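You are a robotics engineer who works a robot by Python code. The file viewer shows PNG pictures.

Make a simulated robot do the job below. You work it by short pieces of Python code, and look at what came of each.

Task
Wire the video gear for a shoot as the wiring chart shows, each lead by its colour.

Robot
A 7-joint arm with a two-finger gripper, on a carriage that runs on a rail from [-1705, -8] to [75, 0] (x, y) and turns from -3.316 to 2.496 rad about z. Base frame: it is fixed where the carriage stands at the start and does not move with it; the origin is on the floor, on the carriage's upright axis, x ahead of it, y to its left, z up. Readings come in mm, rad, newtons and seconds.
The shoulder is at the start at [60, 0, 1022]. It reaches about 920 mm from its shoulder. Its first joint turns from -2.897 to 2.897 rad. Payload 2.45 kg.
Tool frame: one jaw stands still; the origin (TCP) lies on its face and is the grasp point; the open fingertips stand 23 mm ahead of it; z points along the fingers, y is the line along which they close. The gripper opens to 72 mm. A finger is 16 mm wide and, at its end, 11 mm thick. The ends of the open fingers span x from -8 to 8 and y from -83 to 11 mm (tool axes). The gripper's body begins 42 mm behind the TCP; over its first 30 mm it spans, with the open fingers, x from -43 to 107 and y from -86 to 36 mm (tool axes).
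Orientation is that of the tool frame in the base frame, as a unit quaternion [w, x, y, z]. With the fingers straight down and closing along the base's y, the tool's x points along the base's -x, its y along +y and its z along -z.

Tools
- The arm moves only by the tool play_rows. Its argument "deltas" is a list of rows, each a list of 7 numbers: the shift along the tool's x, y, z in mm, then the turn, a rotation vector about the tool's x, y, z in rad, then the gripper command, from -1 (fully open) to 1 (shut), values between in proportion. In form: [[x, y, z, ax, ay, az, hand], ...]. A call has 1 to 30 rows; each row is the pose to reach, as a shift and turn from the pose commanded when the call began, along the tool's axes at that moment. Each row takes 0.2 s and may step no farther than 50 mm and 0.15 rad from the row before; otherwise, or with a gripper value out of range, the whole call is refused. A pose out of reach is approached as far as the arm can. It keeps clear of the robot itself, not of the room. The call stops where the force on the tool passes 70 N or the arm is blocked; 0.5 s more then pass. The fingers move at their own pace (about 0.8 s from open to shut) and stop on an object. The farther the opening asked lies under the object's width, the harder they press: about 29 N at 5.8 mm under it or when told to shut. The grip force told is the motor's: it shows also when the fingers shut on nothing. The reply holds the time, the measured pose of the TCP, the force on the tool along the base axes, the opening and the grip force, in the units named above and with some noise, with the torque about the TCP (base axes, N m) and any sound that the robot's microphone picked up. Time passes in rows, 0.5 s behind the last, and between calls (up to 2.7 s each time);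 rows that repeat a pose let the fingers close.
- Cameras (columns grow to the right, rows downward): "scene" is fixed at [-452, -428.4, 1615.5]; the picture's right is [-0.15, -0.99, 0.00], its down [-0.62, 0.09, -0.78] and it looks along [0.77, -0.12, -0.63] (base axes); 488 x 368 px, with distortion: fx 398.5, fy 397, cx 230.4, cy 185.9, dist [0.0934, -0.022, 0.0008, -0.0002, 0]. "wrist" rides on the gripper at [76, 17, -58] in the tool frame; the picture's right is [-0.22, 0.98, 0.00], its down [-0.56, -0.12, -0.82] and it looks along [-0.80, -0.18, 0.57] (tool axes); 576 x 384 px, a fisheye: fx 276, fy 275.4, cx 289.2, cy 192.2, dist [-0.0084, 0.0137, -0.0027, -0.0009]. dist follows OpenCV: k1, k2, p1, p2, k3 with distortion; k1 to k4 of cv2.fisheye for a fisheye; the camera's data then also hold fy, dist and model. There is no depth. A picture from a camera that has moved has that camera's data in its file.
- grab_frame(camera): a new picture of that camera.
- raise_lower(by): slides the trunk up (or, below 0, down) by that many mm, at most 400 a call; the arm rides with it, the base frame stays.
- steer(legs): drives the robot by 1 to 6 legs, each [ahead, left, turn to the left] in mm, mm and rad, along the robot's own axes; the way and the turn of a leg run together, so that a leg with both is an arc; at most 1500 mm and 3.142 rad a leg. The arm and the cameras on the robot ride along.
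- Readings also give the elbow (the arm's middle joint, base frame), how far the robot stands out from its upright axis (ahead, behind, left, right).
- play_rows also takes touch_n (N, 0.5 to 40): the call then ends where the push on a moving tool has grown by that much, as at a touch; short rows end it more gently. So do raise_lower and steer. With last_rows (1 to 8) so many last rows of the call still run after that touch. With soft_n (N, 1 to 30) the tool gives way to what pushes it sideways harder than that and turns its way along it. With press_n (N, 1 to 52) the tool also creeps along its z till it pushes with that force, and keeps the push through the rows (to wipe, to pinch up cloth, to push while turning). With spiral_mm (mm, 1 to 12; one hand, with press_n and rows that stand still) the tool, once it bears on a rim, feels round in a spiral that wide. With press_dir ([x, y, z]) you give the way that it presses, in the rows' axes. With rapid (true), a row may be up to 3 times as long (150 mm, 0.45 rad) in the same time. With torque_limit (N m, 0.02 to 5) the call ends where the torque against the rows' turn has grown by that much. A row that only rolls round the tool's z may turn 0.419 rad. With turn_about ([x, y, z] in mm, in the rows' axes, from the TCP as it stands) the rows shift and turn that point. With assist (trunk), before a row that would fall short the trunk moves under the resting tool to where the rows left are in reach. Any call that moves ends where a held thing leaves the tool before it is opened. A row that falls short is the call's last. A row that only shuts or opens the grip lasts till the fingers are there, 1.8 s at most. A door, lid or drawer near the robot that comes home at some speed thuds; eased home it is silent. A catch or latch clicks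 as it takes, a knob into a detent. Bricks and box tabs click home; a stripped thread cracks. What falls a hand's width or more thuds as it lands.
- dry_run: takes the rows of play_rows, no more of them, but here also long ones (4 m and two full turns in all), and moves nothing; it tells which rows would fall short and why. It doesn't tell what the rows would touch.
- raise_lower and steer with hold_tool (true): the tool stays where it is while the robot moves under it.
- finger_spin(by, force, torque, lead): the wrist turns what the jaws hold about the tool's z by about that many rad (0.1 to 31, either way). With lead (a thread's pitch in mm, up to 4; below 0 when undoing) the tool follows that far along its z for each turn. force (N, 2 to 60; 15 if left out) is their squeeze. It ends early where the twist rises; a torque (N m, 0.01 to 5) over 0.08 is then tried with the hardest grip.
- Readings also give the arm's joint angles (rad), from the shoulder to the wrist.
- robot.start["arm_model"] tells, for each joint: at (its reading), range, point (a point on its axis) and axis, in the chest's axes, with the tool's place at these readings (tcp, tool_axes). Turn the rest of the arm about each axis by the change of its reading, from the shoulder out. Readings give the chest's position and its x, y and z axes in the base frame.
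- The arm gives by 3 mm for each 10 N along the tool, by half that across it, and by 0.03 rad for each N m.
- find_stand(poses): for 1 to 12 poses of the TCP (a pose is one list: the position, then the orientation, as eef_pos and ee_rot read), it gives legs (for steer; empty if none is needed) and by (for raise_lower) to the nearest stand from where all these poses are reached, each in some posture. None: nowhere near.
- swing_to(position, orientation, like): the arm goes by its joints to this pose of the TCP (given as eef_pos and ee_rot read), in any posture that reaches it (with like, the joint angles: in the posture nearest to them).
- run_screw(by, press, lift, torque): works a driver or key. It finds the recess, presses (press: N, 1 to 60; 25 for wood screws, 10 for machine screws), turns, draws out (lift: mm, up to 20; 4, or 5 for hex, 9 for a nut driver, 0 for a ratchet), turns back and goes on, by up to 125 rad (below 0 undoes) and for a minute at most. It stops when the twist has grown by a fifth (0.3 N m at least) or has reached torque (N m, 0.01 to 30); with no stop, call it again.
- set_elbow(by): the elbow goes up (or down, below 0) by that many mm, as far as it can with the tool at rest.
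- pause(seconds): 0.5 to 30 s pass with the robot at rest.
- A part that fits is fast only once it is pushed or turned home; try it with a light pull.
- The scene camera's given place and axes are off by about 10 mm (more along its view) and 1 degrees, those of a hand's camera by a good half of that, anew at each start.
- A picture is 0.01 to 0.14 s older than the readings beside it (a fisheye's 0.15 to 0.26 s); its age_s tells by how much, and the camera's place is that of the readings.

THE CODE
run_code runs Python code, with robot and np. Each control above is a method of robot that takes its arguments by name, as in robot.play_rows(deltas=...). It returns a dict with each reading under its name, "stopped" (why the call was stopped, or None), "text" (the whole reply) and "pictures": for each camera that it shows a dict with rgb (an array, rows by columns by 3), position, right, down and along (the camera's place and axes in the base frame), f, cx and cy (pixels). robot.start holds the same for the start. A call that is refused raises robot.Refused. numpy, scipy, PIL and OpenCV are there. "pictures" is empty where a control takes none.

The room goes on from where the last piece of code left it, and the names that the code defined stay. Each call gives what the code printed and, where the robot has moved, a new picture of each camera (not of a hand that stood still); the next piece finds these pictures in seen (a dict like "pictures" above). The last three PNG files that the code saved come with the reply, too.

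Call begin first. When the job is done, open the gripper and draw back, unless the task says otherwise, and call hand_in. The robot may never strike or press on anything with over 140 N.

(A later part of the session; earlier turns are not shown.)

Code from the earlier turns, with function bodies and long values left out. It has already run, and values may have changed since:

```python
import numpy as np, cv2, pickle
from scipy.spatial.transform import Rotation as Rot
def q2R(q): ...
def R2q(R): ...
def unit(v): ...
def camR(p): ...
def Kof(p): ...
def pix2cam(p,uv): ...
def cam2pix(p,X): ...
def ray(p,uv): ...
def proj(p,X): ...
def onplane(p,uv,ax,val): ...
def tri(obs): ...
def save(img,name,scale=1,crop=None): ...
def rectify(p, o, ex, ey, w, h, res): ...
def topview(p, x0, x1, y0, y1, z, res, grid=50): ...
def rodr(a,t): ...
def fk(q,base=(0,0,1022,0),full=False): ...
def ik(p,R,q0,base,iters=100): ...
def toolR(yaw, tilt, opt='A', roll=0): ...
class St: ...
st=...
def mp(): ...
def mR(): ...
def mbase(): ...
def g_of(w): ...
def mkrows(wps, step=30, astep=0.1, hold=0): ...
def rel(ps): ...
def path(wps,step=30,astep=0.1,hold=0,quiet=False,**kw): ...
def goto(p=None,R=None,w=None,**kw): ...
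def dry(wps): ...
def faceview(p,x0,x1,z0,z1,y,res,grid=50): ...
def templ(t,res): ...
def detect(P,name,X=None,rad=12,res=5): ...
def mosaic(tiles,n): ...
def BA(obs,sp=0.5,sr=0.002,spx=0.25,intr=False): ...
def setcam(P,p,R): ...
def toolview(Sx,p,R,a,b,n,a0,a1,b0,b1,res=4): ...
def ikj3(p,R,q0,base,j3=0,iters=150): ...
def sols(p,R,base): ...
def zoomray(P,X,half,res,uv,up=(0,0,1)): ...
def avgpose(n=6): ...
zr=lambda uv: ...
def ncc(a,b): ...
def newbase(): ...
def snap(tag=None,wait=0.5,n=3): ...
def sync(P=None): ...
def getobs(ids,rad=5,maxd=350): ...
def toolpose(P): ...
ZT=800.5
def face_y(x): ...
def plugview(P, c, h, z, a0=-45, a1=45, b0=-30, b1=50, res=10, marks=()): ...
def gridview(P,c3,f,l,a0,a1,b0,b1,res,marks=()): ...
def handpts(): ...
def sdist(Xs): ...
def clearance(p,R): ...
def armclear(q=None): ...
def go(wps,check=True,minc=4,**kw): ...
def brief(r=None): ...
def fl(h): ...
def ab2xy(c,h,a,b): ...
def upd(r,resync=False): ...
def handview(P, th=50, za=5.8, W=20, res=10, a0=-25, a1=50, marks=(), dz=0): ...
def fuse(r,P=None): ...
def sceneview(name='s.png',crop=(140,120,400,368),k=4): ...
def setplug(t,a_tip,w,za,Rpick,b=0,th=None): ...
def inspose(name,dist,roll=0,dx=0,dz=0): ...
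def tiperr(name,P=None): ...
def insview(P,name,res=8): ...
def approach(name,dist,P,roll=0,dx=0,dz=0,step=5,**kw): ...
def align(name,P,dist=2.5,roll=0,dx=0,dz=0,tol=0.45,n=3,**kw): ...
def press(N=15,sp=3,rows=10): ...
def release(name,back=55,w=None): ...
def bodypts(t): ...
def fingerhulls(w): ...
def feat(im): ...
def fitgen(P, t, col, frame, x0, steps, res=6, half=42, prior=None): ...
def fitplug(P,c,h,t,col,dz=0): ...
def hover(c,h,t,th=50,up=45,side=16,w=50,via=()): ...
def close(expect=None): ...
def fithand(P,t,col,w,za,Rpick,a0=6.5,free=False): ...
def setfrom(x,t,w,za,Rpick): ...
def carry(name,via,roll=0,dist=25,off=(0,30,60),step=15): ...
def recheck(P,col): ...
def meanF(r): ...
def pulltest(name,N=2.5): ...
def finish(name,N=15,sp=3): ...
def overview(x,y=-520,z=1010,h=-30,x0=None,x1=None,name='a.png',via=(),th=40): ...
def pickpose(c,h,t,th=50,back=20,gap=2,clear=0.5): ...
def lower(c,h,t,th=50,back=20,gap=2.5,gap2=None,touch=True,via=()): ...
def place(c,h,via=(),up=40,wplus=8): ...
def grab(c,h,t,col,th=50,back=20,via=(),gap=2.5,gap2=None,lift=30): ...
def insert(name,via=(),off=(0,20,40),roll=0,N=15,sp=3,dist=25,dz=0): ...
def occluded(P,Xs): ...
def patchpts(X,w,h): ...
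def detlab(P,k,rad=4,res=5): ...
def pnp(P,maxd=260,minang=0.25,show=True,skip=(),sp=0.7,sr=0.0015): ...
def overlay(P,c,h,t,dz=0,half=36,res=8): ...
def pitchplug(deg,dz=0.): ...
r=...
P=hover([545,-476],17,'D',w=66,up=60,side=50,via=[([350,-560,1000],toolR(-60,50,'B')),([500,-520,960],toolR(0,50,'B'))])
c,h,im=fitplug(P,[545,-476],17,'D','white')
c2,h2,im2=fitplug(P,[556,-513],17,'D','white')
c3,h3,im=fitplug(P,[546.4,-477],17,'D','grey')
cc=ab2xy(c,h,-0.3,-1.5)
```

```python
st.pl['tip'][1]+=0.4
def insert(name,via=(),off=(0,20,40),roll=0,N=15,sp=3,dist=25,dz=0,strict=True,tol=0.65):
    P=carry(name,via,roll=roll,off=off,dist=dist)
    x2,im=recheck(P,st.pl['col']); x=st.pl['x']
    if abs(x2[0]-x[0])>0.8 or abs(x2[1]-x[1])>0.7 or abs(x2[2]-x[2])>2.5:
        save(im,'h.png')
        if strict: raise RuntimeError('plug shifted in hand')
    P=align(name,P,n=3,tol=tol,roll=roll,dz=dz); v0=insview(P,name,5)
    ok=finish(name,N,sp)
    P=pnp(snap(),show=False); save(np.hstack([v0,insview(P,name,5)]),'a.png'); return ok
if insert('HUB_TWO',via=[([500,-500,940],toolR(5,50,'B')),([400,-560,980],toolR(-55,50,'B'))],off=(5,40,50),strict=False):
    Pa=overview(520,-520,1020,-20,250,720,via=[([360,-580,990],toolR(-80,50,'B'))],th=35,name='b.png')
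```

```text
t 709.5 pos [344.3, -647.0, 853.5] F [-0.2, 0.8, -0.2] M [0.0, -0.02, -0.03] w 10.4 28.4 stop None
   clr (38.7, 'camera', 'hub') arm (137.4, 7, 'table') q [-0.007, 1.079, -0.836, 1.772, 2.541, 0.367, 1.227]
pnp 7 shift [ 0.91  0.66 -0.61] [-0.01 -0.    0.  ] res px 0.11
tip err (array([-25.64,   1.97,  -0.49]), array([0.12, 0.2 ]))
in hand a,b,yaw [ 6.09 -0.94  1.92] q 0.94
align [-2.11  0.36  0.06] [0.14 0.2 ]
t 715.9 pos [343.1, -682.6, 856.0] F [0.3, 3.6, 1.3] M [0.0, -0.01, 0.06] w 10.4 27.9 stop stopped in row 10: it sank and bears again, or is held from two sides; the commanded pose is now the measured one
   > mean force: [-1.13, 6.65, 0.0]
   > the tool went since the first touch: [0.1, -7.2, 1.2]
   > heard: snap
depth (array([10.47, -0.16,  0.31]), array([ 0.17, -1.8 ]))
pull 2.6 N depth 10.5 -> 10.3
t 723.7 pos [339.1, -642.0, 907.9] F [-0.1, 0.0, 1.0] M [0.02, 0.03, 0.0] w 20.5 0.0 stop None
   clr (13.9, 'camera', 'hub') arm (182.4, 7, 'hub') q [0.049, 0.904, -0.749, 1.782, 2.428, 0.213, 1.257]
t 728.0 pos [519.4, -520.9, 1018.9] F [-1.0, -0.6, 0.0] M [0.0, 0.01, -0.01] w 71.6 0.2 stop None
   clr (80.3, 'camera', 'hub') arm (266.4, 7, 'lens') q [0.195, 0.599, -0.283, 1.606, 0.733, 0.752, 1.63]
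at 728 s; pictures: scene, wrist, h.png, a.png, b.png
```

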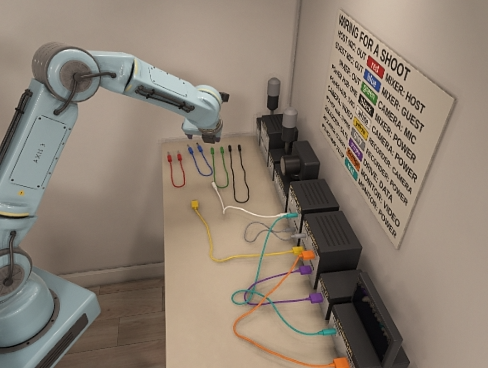

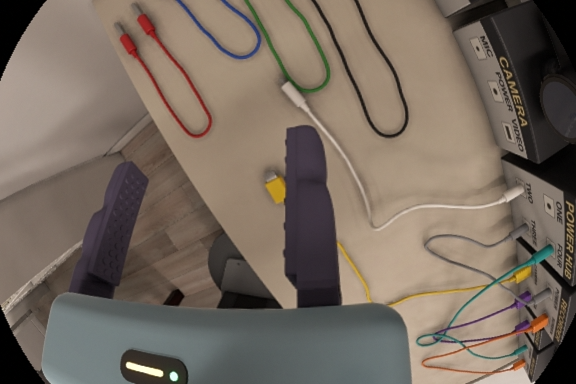

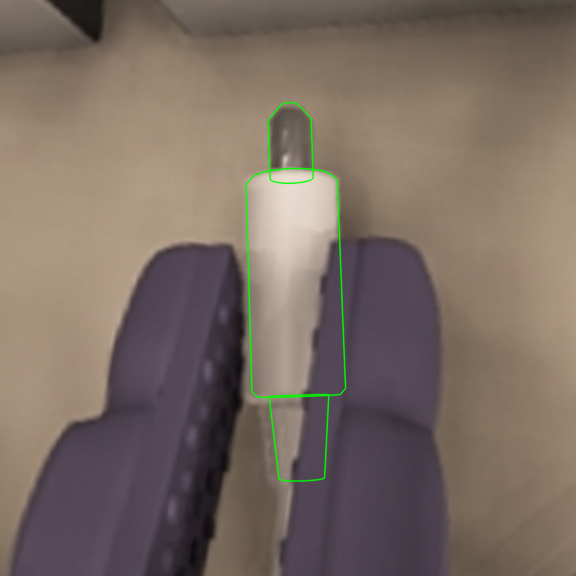

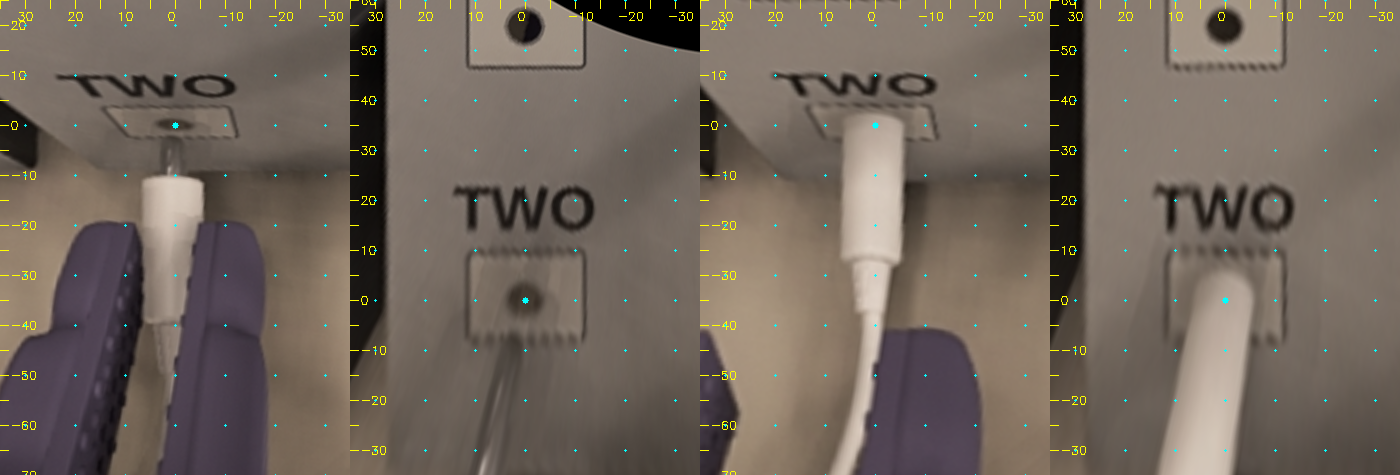

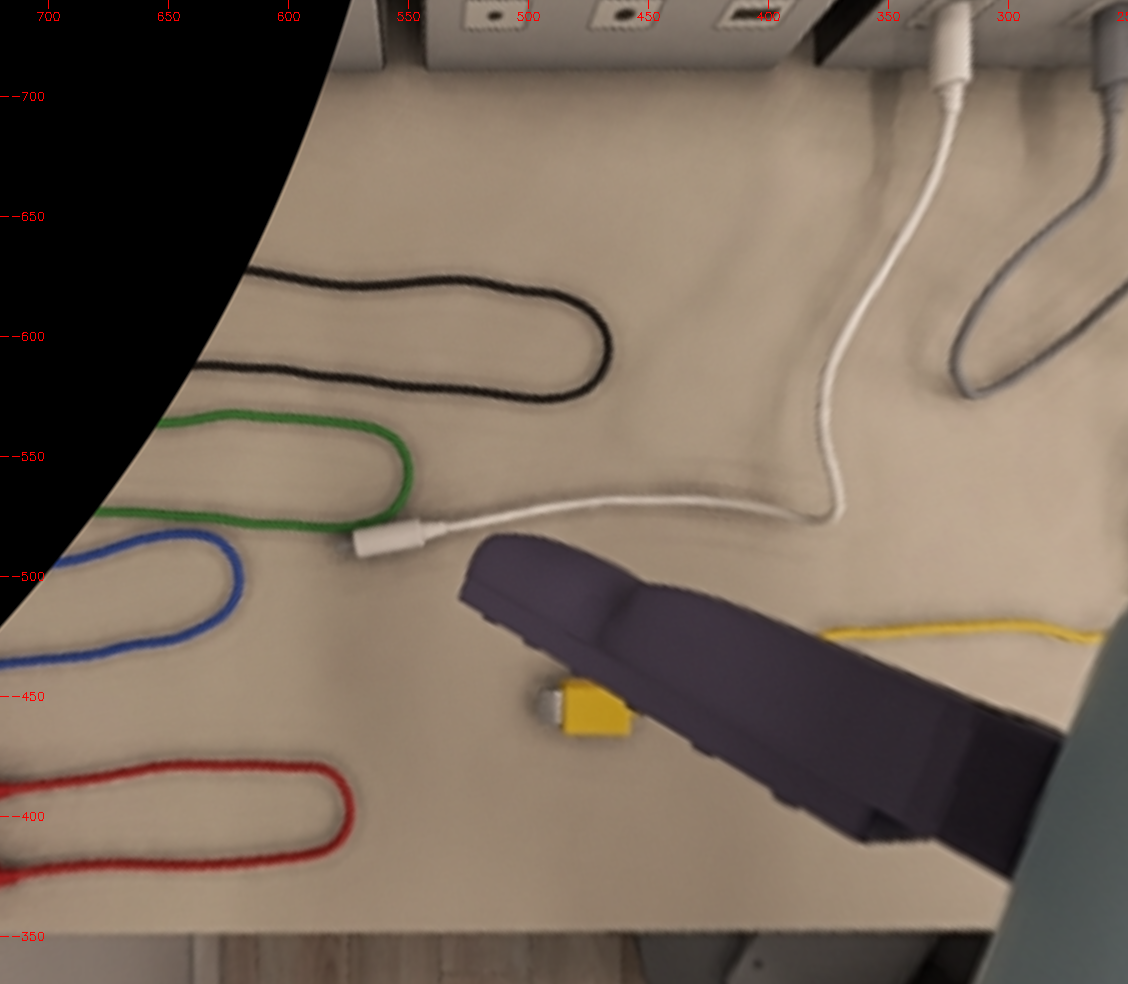

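```python
def pinch(xy,h,th=0,w=18,via=(),clear=0.8):
    f,l=fl(h); R=toolR(h,th,'B')
    p=np.array([xy[0],xy[1],ZT+clear])-l*w/2-f*(8 if th<10 else 2)-R@np.array([-8,0,23.])
    sync(); go(list(via)+[(p+[0,0,30],R,w)],hold=2,quiet=True,step=20); sync()
    go([(p+[0,0,10],R)],step=5,quiet=True,check=False); sync()
    r=go([(p,R)],step=2,touch_n=2.5,quiet=True,check=False); print('pinch dz',(fuse(r)[0]-p)[2]); r=close()
    if r['gripper_width']<1.2: raise RuntimeError('nothing in the fingers')
def letgo(w=20,up=40):
    path([(st.p,st.R,g_of(w))],hold=3,quiet=True); go([(st.p+st.R[:,1]*4+[0,0,3],st.R),(st.p+st.R[:,1]*4+[0,0,up],st.R)],step=8,check=False,quiet=True)
pinch([512,-524],10)
go([(st.p+[0,0,5],st.R),(st.p+[-22,22,4],st.R)],step=4); letgo()
P=hover([535,-500],0,'D',w=66,up=60,side=25)
c,h,im=fitplug(P,[535,-497],5,'D','grey'); save(np.hstack([im,cv2.resize(plugview(P,c,h,ZT+5.8,-42,42,-42,42,6),(504,504))]),'b.png')
```

```text
pinch dz -0.9001418842589146
closed w 2.4 28.9 F [-0.3, 0.2, -0.7]
t 737.4 pos [490.6, -510.8, 829.6] F [0.2, 0.2, -1.0] M [-0.01, 0.01, 0.02] w 2.4 28.7 stop None
   clr (66.8, 'camera', 'table') arm (163.3, 7, 'lens') q [0.101, 0.967, -0.368, 1.435, 0.168, 0.949, 1.503]
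t 743.2 pos [518.0, -531.5, 883.0] F [0.5, 0.9, 0.1] M [0.0, -0.02, 0.03] w 66.3 0.0 stop None
   clr (76.8, 'motor', 'table') arm (146.9, 7, 'lens') q [0.705, 0.901, 0.328, 1.627, 1.028, 0.648, 0.808]
fit grey [ 544.37 -498.69  -14.32] q 0.7
at 744 s; pictures: scene, wrist, b.png
```

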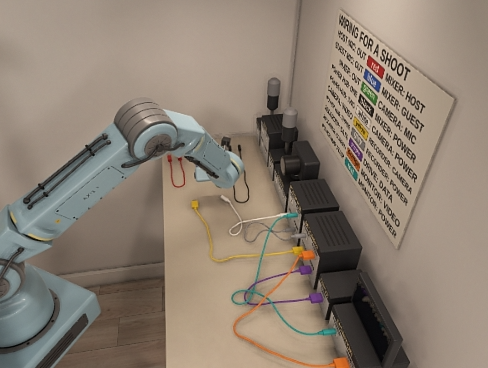

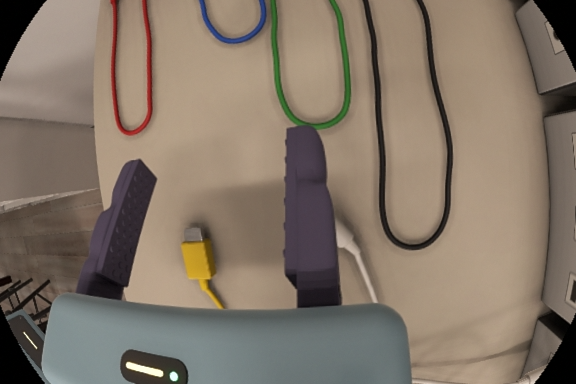

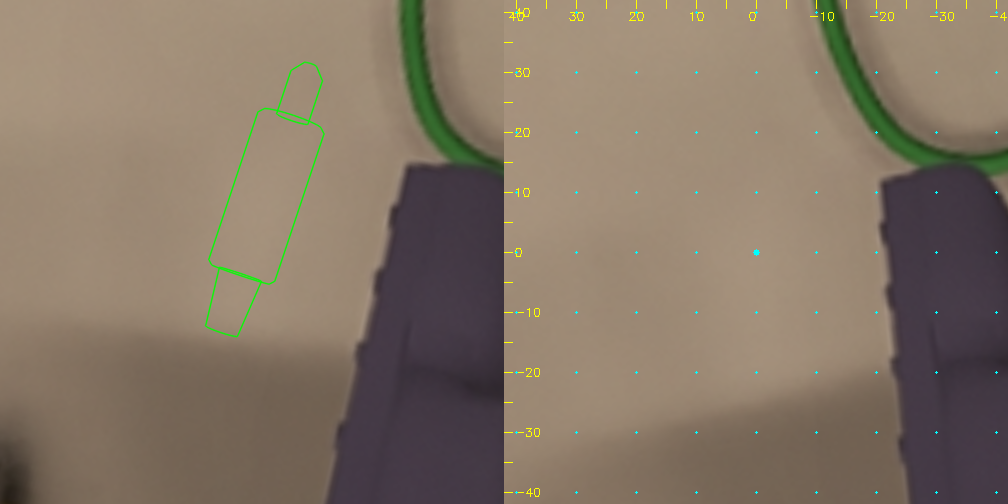

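```python
sync(); go([([490,-590,900],toolR(15,45,'B'),72)]); P=snap()
save(topview(P,330,580,-680,-420,ZT+6,4,25),'b.png')
```

```text
t 744.7 pos [488.4, -589.3, 902.4] F [-0.1, 0.5, -0.5] M [-0.01, 0.01, 0.01] w 71.9 0.0 stop None
   clr (62.9, 'wrist2', 'lens') arm (88.0, 7, 'lens') q [0.672, 0.988, 0.176, 1.251, 0.497, 1.133, 0.894]
at 745 s; pictures: scene, wrist, b.png
```

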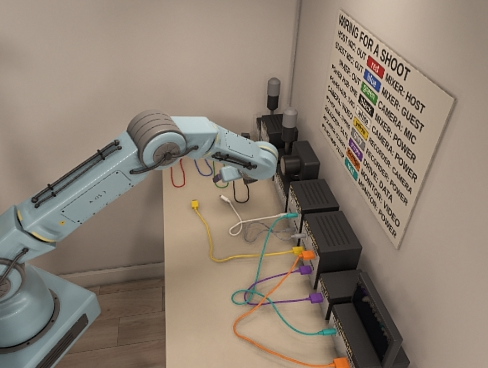

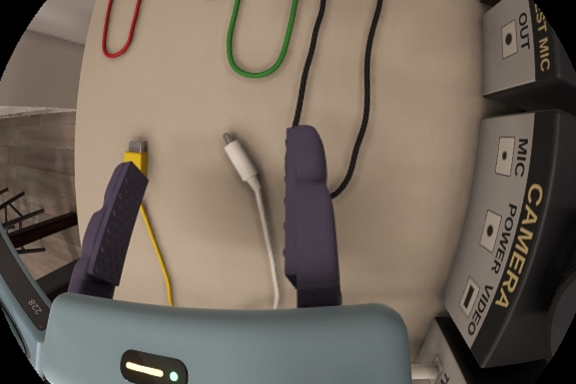

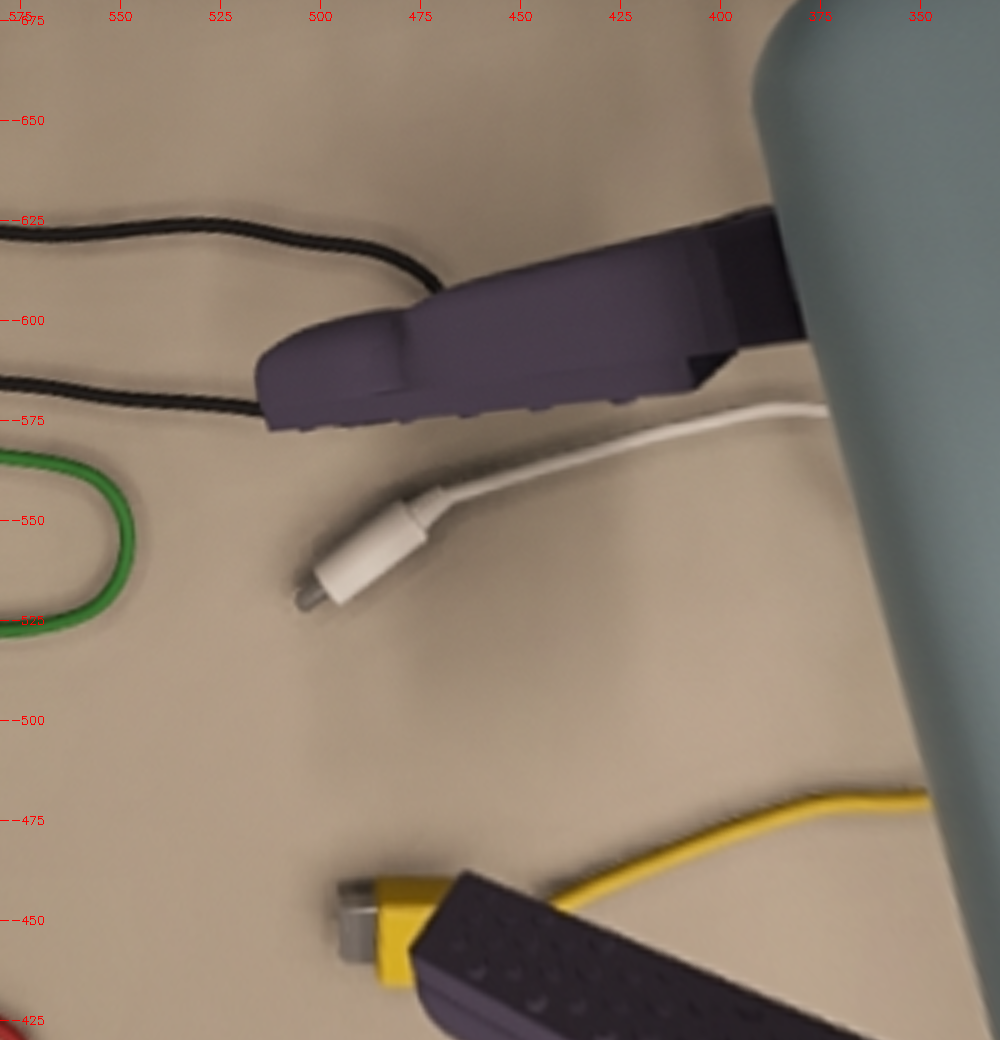

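```python
c=np.array([487.5,-542.])
grab(c,33,'D','grey',th=55,back=21,gap=3.5,gap2=5);
print(clearance(*inspose('CAM_POWER',-10.5)))
```

```text
touch True corner z 799.13 err a,b,z [-0.38  0.59 -1.38] F [-0.2, -0.8, 1.7] w 20.1 (23.7, 7, 'hub')
closed w 10.4 28.7 F [-0.8, -0.1, 0.9]
in hand a,b,yaw [ 8.35 -0.36  0.9 ] q 0.92
plug tilt 55.02750210568847 tip [14.81 -5.03 45.49]
(15.2, 'camera', 'lens')
at 756 s; pictures: scene, wrist, h.png
```

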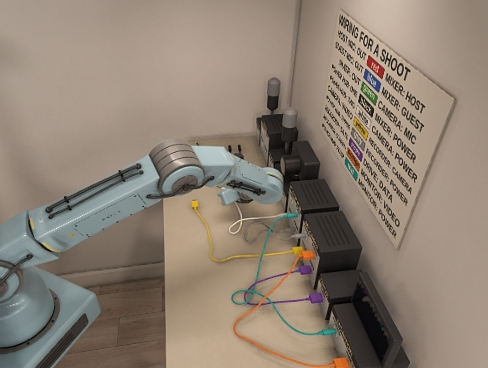

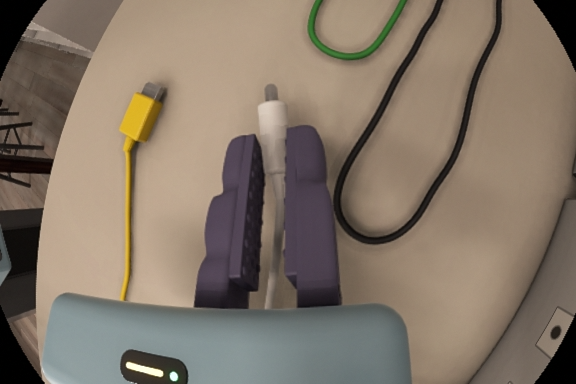

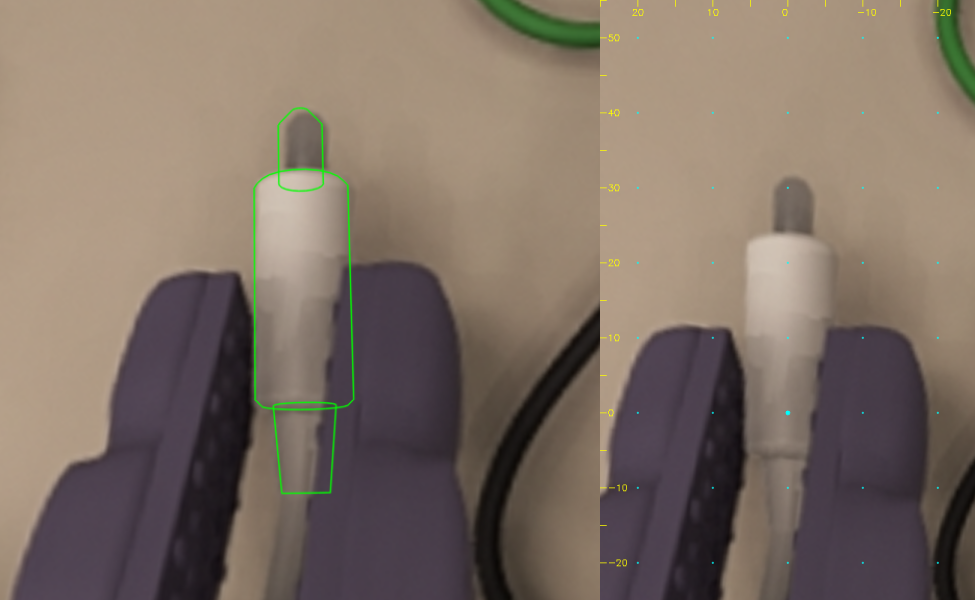

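```python
st.minarm=18
def path(wps,step=30,astep=0.1,hold=0,quiet=False,**kw):
    ps=mkrows(wps,step,astep,hold)
    big=len(ps)>6 and (np.linalg.norm(ps[-1][0]-st.p)>80 or np.linalg.norm(Rot.from_matrix(st.R.T@ps[-1][1]).as_rotvec())>0.4)
    n=6 if big else 30
    while ps:
        ch,ps=ps[:n],ps[n:]
        r=robot.play_rows(deltas=rel(ch),**kw); upd(r); st.grip=ch[-1][2]
        if r['stopped'] or 'press_n' in kw or 'soft_n' in kw:
            upd(r,True); break
        st.p,st.R=ch[-1][0],ch[-1][1]
        if np.linalg.norm(mp()-st.p)>9:
            print('!! fell short',mp()-st.p); upd(r,True); brief(); raise RuntimeError('fell short')
        a=armclear()
        if big and ps and a[1]!=7 and (a[0]<st.minarm or (st.minarm>10 and r['elbow'][2]<960)):
            brief(); raise RuntimeError(f'arm low {a} {r["elbow"]} {r["joint angles"]}')
    if not quiet: brief()
    return r
st.pl['tip'][1]=-4.6
if insert('CAM_POWER',via=[([490,-540,900],toolR(10,55,'B')),([480,-590,910],toolR(-55,55,'B'))],off=(0,30,25),strict=False):
    Pa=overview(500,-520,1020,-20,250,720,via=[([460,-580,970],toolR(-80,50,'B'))],th=35,name='b.png')
```

```text
t 763.6 pos [463.8, -643.6, 853.8] F [0.3, 0.0, 0.0] M [-0.02, 0.0, 0.02] w 10.4 28.9 stop None
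   clr (28.6, 'wrist', 'hub') arm (123.6, 7, 'table') q [-0.176, 1.196, -0.883, 1.559, 2.73, 0.112, 1.377]
pnp 7 shift [0.54 0.73 0.56] [-0.03  0.01  0.04] res px 0.13
tip err (array([-24.07,   1.03,  -0.4 ]), array([-0.23, -0.16]))
in hand a,b,yaw [ 8.42 -0.7   0.28] q 0.97
align [-2.75 -0.58 -0.03] [ 0.18 -0.18]
t 770.2 pos [462.2, -677.3, 855.2] F [0.2, 3.5, 1.7] M [-0.03, 0.01, 0.05] w 10.4 28.6 stop stopped in row 10: it sank and bears again, or is held from two sides; the commanded pose is now the measured one
   > mean force: [-0.59, 7.05, 0.34]
   > the tool went since the first touch: [-0.1, -7.1, 0.7]
   > heard: snap
depth (array([11.21, -1.72,  0.6 ]), array([ 0.25, -1.42]))
pull 3.3 N depth 11.2 -> 10.3
t 778.4 pos [458.1, -632.4, 902.4] F [0.0, 0.2, 0.0] M [-0.01, -0.04, -0.01] w 20.3 0.1 stop None
   clr (18.5, 'camera', 'lens') arm (177.6, 7, 'table') q [-0.169, 1.054, -0.848, 1.609, 2.501, 0.061, 1.513]
t 783.4 pos [498.6, -521.5, 1019.9] F [0.2, 0.3, -0.3] M [-0.01, -0.02, -0.01] w 72.0 0.0 stop None
   clr (73.7, 'camera', 'lens') arm (268.0, 7, 'lens') q [1.112, 0.885, 1.197, 1.651, 2.435, -0.719, 0.232]
at 784 s; pictures: scene, wrist, a.png, b.png
```

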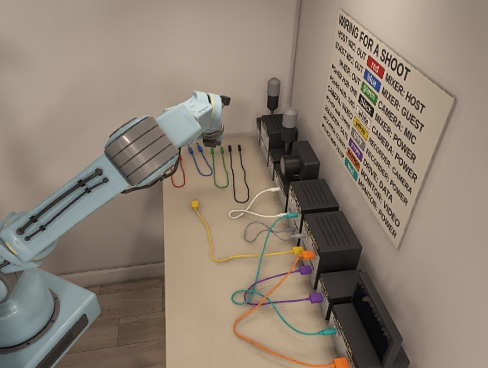

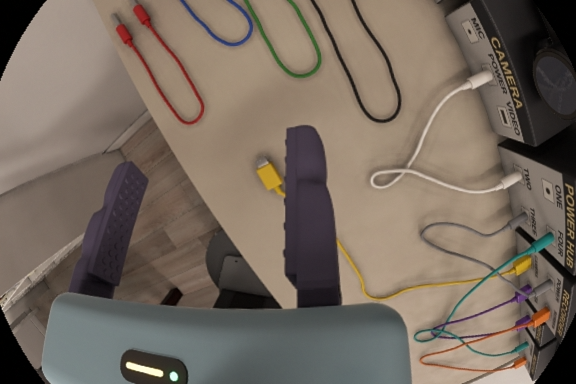

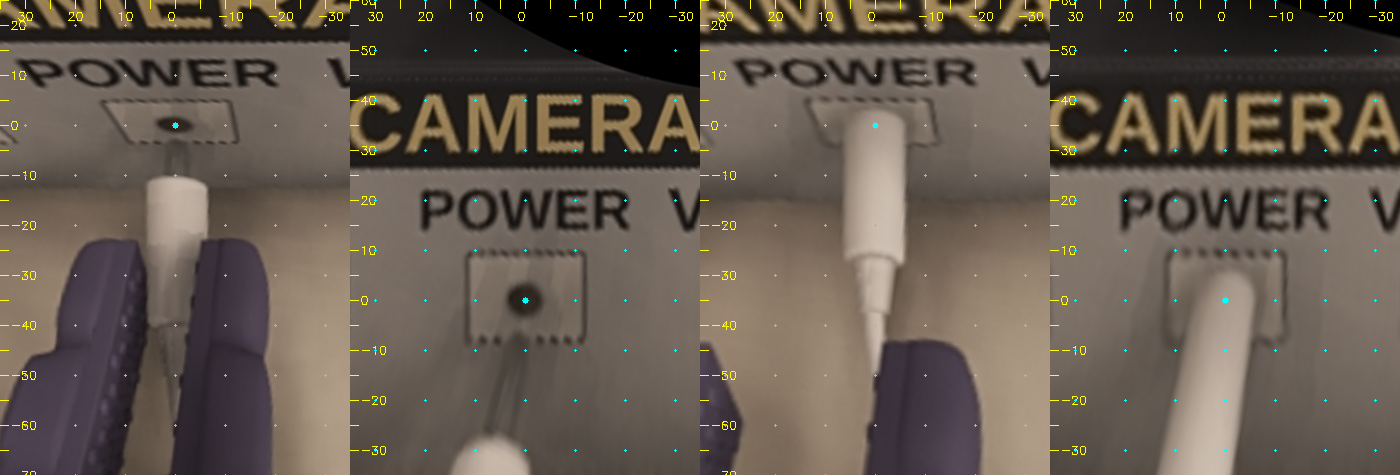

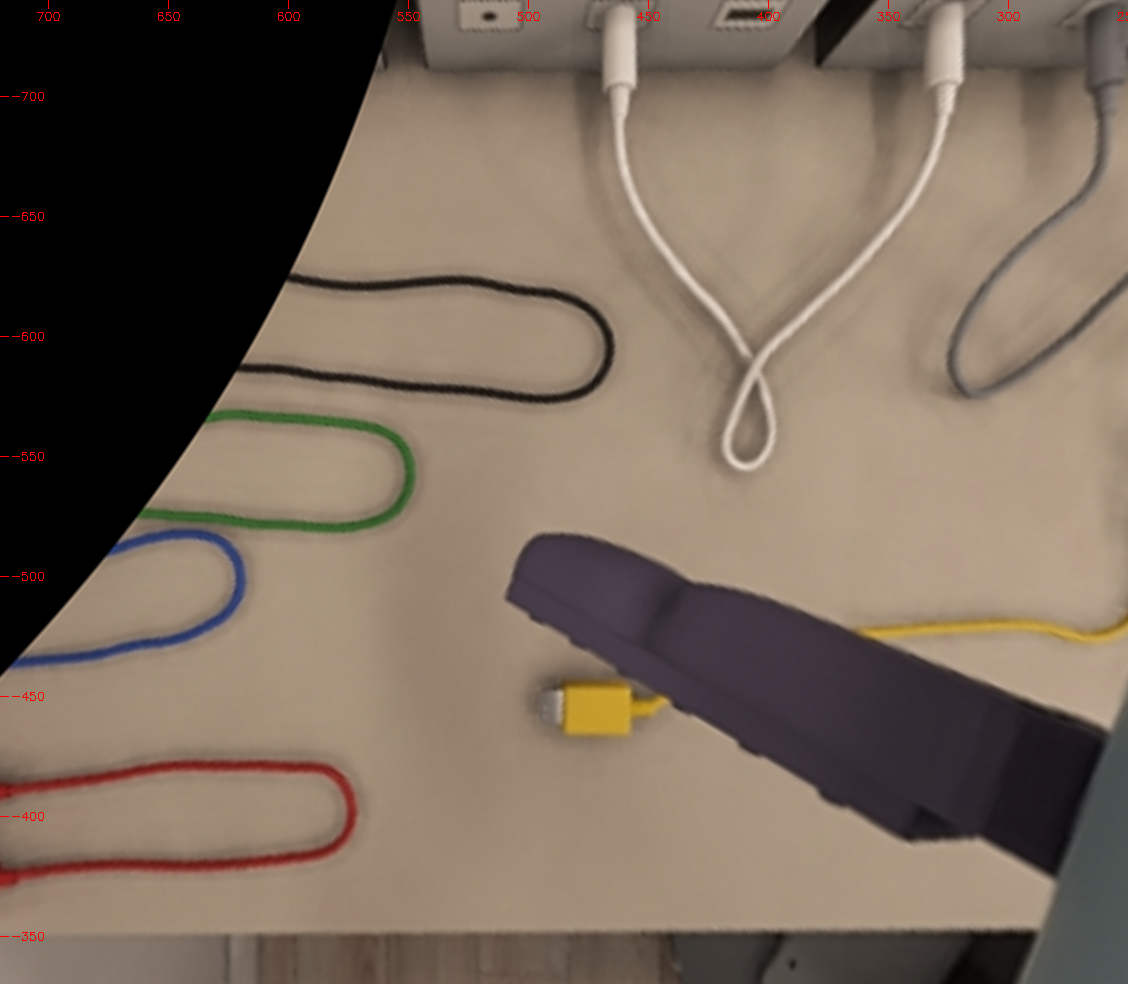

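```python
def normal(p=(420,-400,1030),R=None):
    R=toolR(0,45,'B') if R is None else R
    sync(); go([(p,st.R)],quiet=True)
    q=[s_ for s_ in sols(np.array(p,float),R,mbase()) if s_[5]>0][0]; print('like',q)
    r=upd(robot.swing_to(position=[float(v) for v in p],orientation=R2q(R),like=[float(v) for v in q]),True); brief(); print(r['joint angles'],r['elbow'])
normal()
P=hover([471,-445],0,'H',th=55,w=66)
c,h,im=fitplug(P,[471,-445],0,'H','yellow'); save(im,'b.png')
grab(c,h,'H','yellow',th=55,back=21,gap=3,gap2=4);
print(clearance(*inspose('CAM_VIDEO',-10)))
```

```text
like [0.54 0.32 0.   2.11 0.99 0.88 0.82]
t 788.9 pos [419.3, -401.8, 1031.4] F [0.1, 0.1, -0.1] M [0.02, 0.01, 0.02] w 72.0 0.0 stop None
[0.541, 0.319, 0.005, 2.114, 0.993, 0.867, 0.82] [188.0, -180.1, 1382.2]
t 791.8 pos [451.5, -472.3, 866.1] F [0.4, 0.3, 0.0] M [-0.03, 0.02, -0.02] w 65.9 0.0 stop None
   clr (55.3, 'motor', 'table') arm (136.5, 7, 'table') q [0.653, 0.817, 0.099, 1.953, 1.396, 0.935, 0.208]
fit yellow [ 471.72 -445.74   -0.7 ] q 1.0
touch True corner z 800.19 err a,b,z [ 0.41 -1.24 -0.29] F [-0.4, 0.4, 0.5] w 26.1 (92.2, 7, 'table')
closed w 18.9 29.0 F [0.0, 0.4, 0.3]
in hand a,b,yaw [ 7.22 -0.48 -0.23] q 1.0
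plug tilt 54.915182336549044 tip [14.   -8.92 44.05]
(20.5, 'camera', 'hub')
at 803 s; pictures: scene, wrist, b.png, h.png
```

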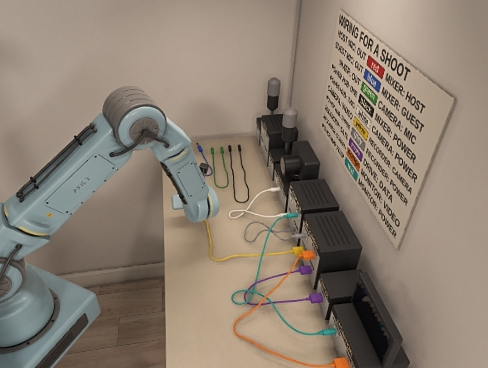

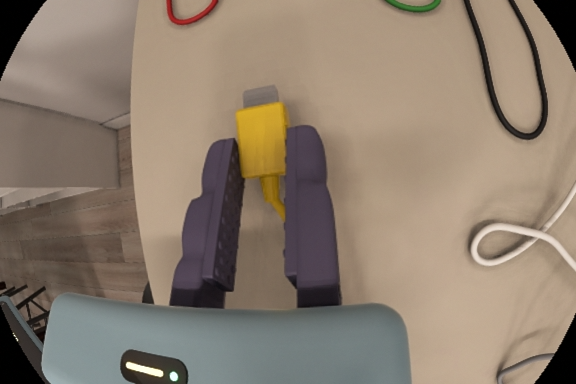

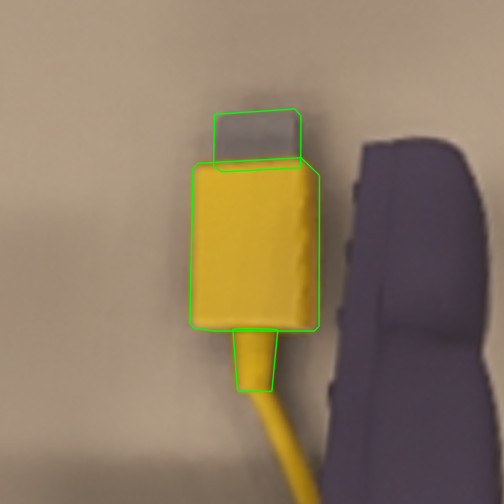

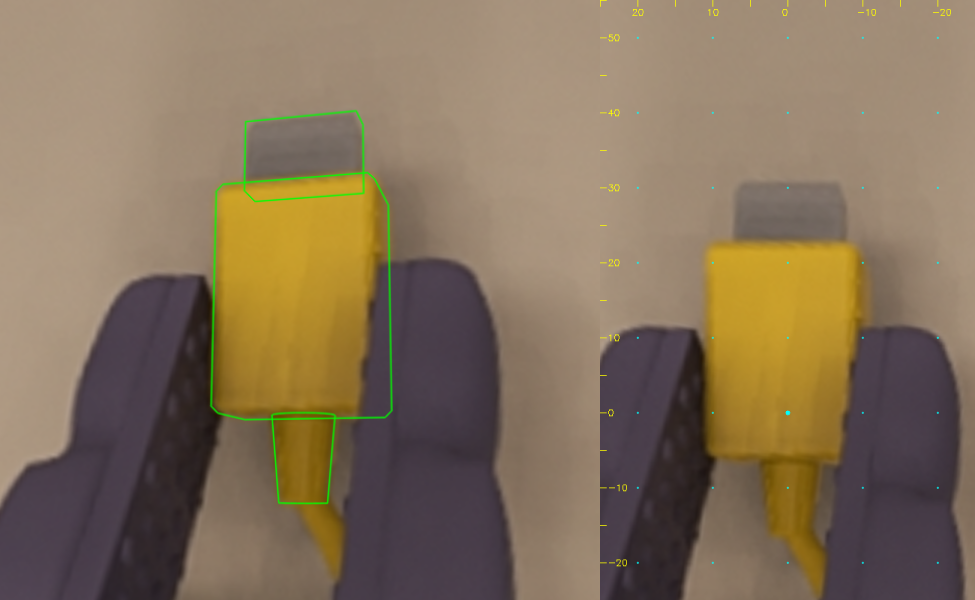

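```python
if insert('CAM_VIDEO',via=[([450,-470,930],toolR(-10,55,'B')),([430,-560,950],toolR(-60,55,'B'))],off=(0,25,45)):
    go([(st.p+[0,40,40],st.R)]); sceneview()
```

```text
t 809.7 pos [413.4, -642.0, 852.3] F [-0.4, 0.0, 0.5] M [-0.01, 0.0, 0.02] w 18.9 28.8 stop None
   clr (42.6, 'motor', 'table') arm (124.0, 7, 'table') q [-0.162, 1.192, -0.939, 1.684, 2.656, 0.286, 1.344]
pnp 6 shift [ 0.12  0.32 -0.05] [-0.01 -0.01 -0.02] res px 0.12
tip err (array([-26.48,   1.99,  -1.07]), array([0.19, 0.07]))
in hand a,b,yaw [ 7.32 -0.47 -0.06] q 1.0
align [-2.    0.03  0.87] [0.2  0.03]
align [-2.65 -0.31  0.3 ] [-0.34  0.02]
t 818.0 pos [409.9, -678.1, 855.8] F [-0.7, 3.9, 2.0] M [-0.06, -0.01, -0.05] w 18.9 28.7 stop stopped in row 10: it sank and bears again, or is held from two sides; the commanded pose is now the measured one
   > mean force: [-0.64, 6.93, 0.03]
   > the tool went since the first touch: [-0.6, -6.9, 1.3]
   > heard: snap
depth (array([ 9.18, -0.17, -0.03]), array([ 0.46, -2.12]))
pull 2.8 N depth 9.2 -> 9.4
t 825.9 pos [405.2, -635.0, 902.4] F [0.0, 0.3, -0.1] M [0.0, -0.01, -0.03] w 28.7 0.1 stop None
   clr (25.0, 'camera', 'hub') arm (178.2, 7, 'table') q [-0.15, 1.047, -0.915, 1.724, 2.433, 0.23, 1.468]
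t 827.3 pos [404.4, -595.9, 942.1] F [0.0, 0.0, 0.0] M [-0.02, 0.0, -0.02] w 28.7 0.1 stop None
   clr (80.9, 'camera', 'lens') arm (219.1, 7, 'table') q [-0.257, 0.935, -0.969, 1.85, 2.419, 0.213, 1.454]
at 827 s; pictures: scene, wrist, a.png, s.png
```

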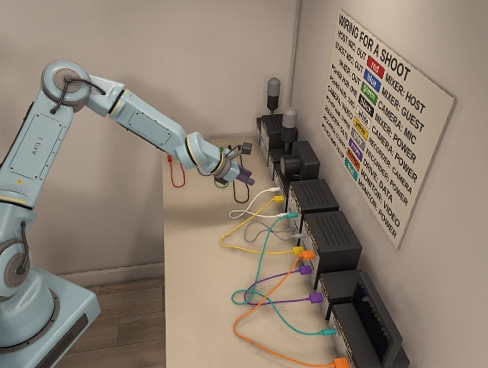

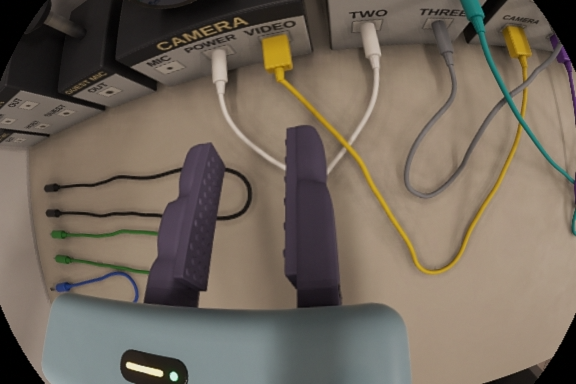

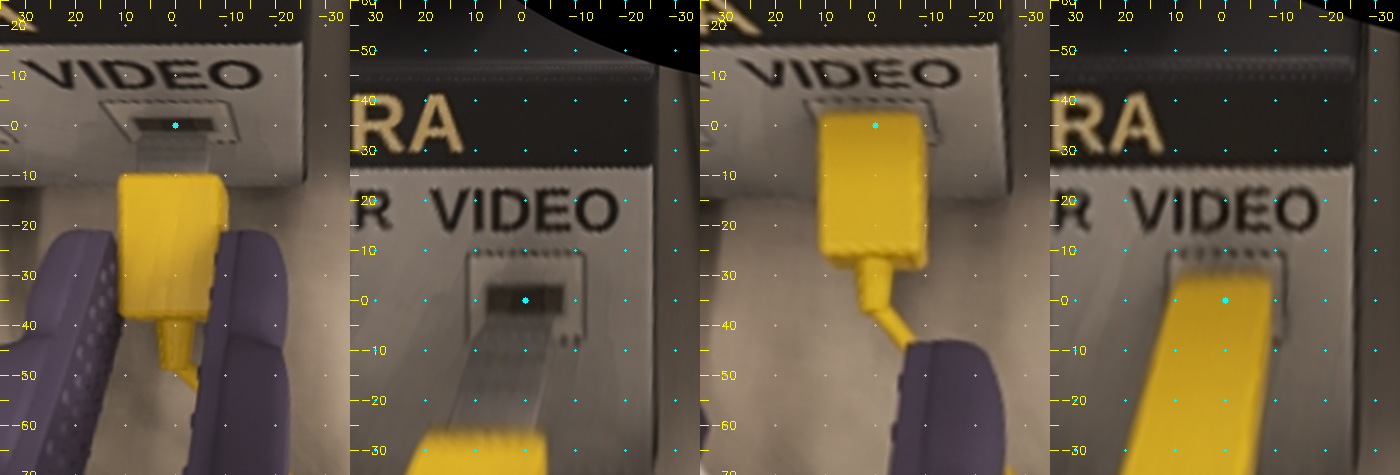

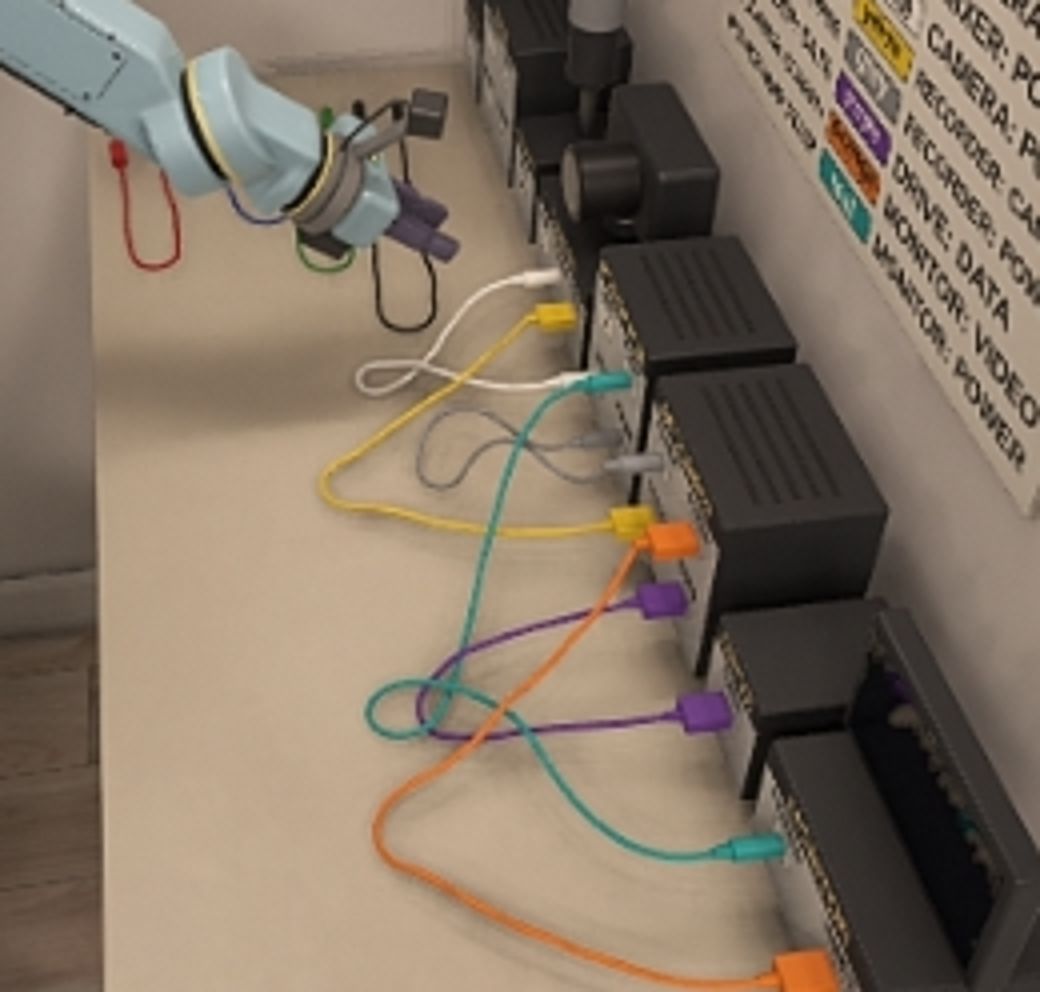

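```python
sync(); go([([520,-545,930],toolR(-85,15,'B'),50)]); P=snap()
save(topview(P,430,680,-660,-440,ZT+2,3,25),'b.png')
```

```text
t 829.8 pos [521.8, -546.4, 930.1] F [-0.3, -0.2, 0.4] M [-0.03, -0.03, 0.0] w 50.0 0.1 stop None
   clr (89.3, 'camera', 'lens') arm (207.3, 7, 'mic2') q [0.485, 0.85, 0.393, 1.349, 2.81, -1.005, 1.276]
at 830 s; pictures: scene, wrist, b.png
```

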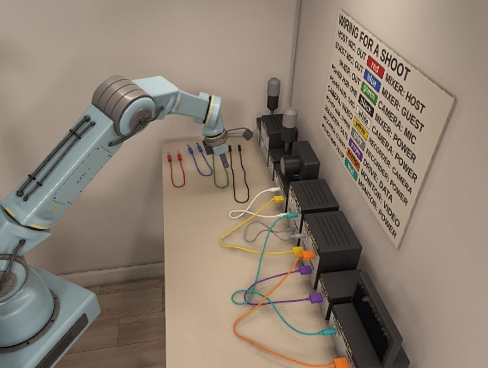

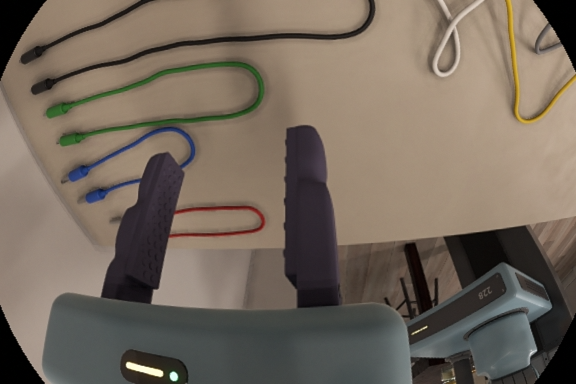

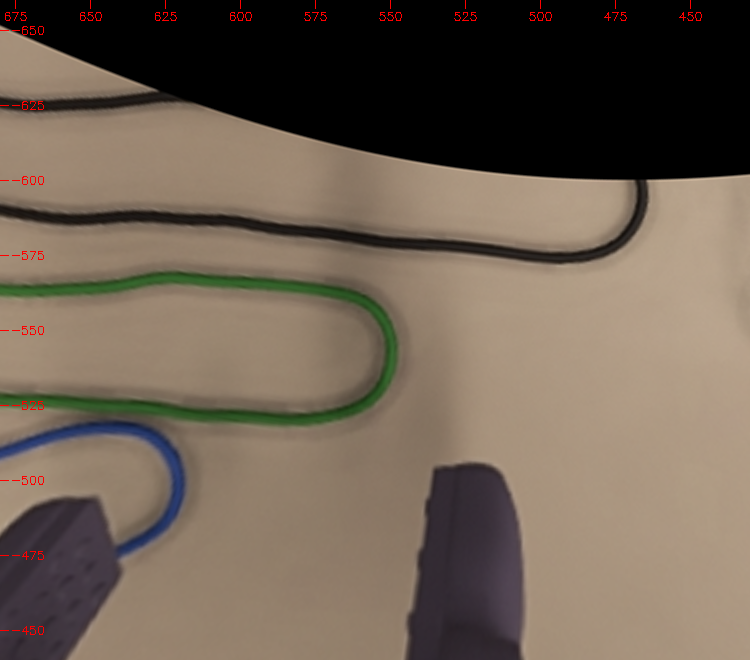

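```python
normal((450,-420,1020),toolR(0,20,'B'))
pinch([582,-520],-3,th=15)
z=st.p[2]+8; R=st.R; o=st.p-np.array([582,-520,0]); o[2]=0
go([(st.p+[0,0,8],R)]+[(np.array([x,y,z])+o,R) for x,y in [(500,-472),(380,-420),(250,-385)]],step=12)
sceneview(crop=(140,120,400,368),k=3)
```

```text
like [0.37 0.4  0.   1.85 0.21 0.86 1.65]
t 836.8 pos [448.8, -419.3, 1020.6] F [-0.4, -0.7, 0.3] M [-0.02, 0.0, -0.04] w 50.0 0.1 stop None
[0.372, 0.401, 0.005, 1.855, 0.216, 0.848, 1.648] [231.0, -191.8, 1368.1]
pinch dz -0.8611564703755903
closed w 2.2 28.6 F [-0.1, 0.5, -0.5]
t 854.3 pos [249.6, -392.0, 833.7] F [0.2, 0.6, -0.6] M [0.0, 0.0, -0.01] w 2.2 29.0 stop None
   clr (64.5, 'motor', 'table') arm (174.2, 7, 'table') q [1.007, 0.634, 0.321, 2.334, 0.428, 0.159, 1.339]
at 854 s; pictures: scene, wrist, s.png
```

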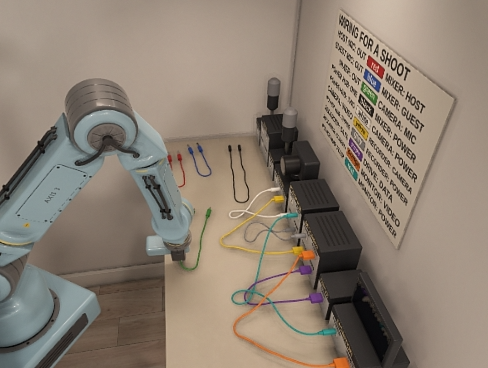

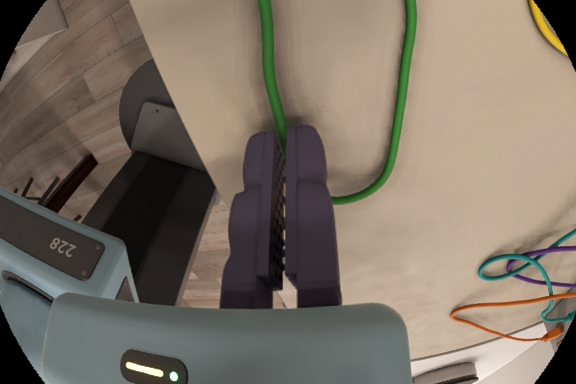

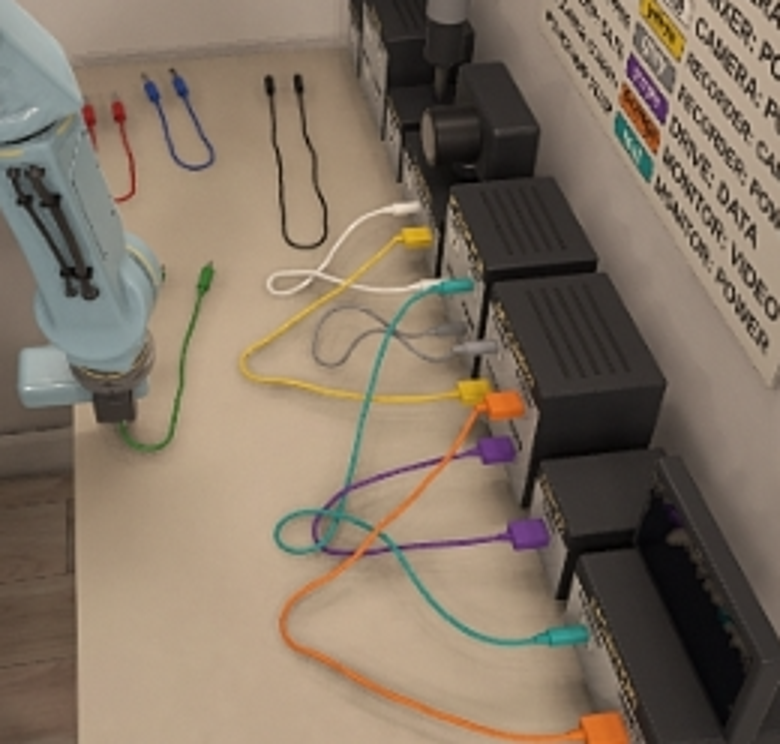

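```python
sync(); go([(np.array([x,y,z])+o,R) for x,y in [(100,-378),(-70,-378)]],step=12)
go([(st.p+[0,0,-7],R)],step=2,quiet=True,touch_n=2); letgo()
go([([100,-420,940],toolR(0,20,'B'),40),([490,-560,930],toolR(0,15,'B'),40)],step=25)
pinch([500,-575],-3,th=15)
z=st.p[2]+10; R=st.R; o=st.p-np.array([500,-575,0]); o[2]=0
go([(st.p+[0,0,10],R)]+[(np.array([x,y,z])+o,R) for x,y in [(485,-500),(430,-440),(330,-400),(250,-395)]],step=12)
sceneview(crop=(140,120,400,368),k=3)
```

```text
t 862.8 pos [-70.5, -385.6, 834.0] F [0.9, -0.9, -0.5] M [0.02, 0.01, 0.03] w 2.2 28.8 stop None
   clr (64.3, 'motor', 'table') arm (175.8, 7, 'table') q [1.789, 0.684, 0.281, 2.142, -0.026, 0.546, 0.798]
t 873.9 pos [488.4, -561.2, 931.5] F [0.6, 0.2, -0.7] M [0.0, 0.0, 0.0] w 39.7 0.0 stop None
   clr (101.1, 'motor', 'table') arm (168.0, 7, 'lens') q [0.529, 0.84, 0.188, 1.319, -0.159, 0.998, 1.803]
pinch dz 2.0394674570007965
closed w 0.0 22.6 F [-0.1, -0.4, 2.9]
Traceback (most recent call last):
  File "code87", line 5, in <module>
    pinch([500,-575],-3,th=15)
    ~~~~~^^^^^^^^^^^^^^^^^^^^^
  File "code79", line 8, in pinch
    if r['gripper_width']<1.2: raise RuntimeError('nothing in the fingers')
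                               ^^^^^^^^^^^^^^^^^^^^^^^^^^^^^^^^^^^^^^^^^^^^
RuntimeError: nothing in the fingers
at 879 s; pictures: scene, wrist
```

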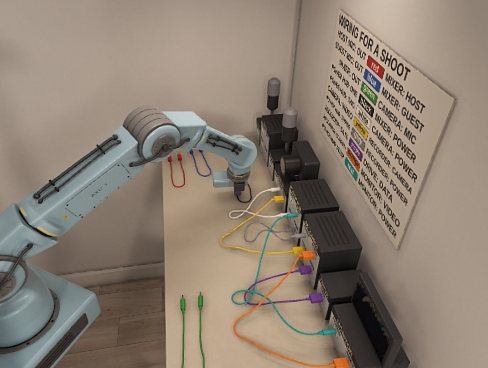

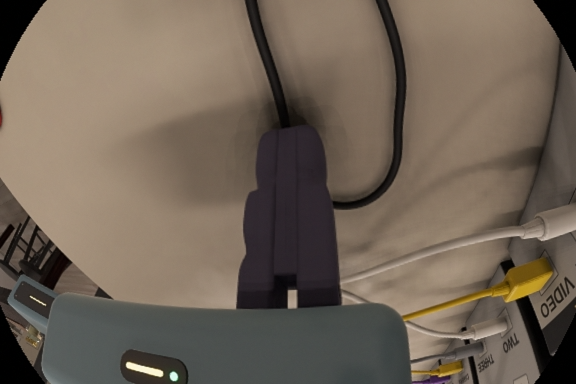

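```python
path([(st.p,st.R,g_of(20))],hold=2,quiet=True); go([(st.p+[0,0,30],st.R,40),(st.p+[0,-25,45],st.R,60)],step=8); P=snap()
save(topview(P,430,580,-660,-520,ZT+2,5,10),'b.png')
```

```text
t 882.6 pos [498.7, -607.4, 871.4] F [-0.3, 0.3, -1.0] M [-0.04, 0.0, -0.01] w 59.8 0.0 stop None
   clr (66.5, 'motor', 'table') arm (95.8, 7, 'lens') q [0.524, 1.025, 0.162, 1.108, -0.166, 1.021, 1.812]
at 883 s; pictures: scene, wrist, b.png
```

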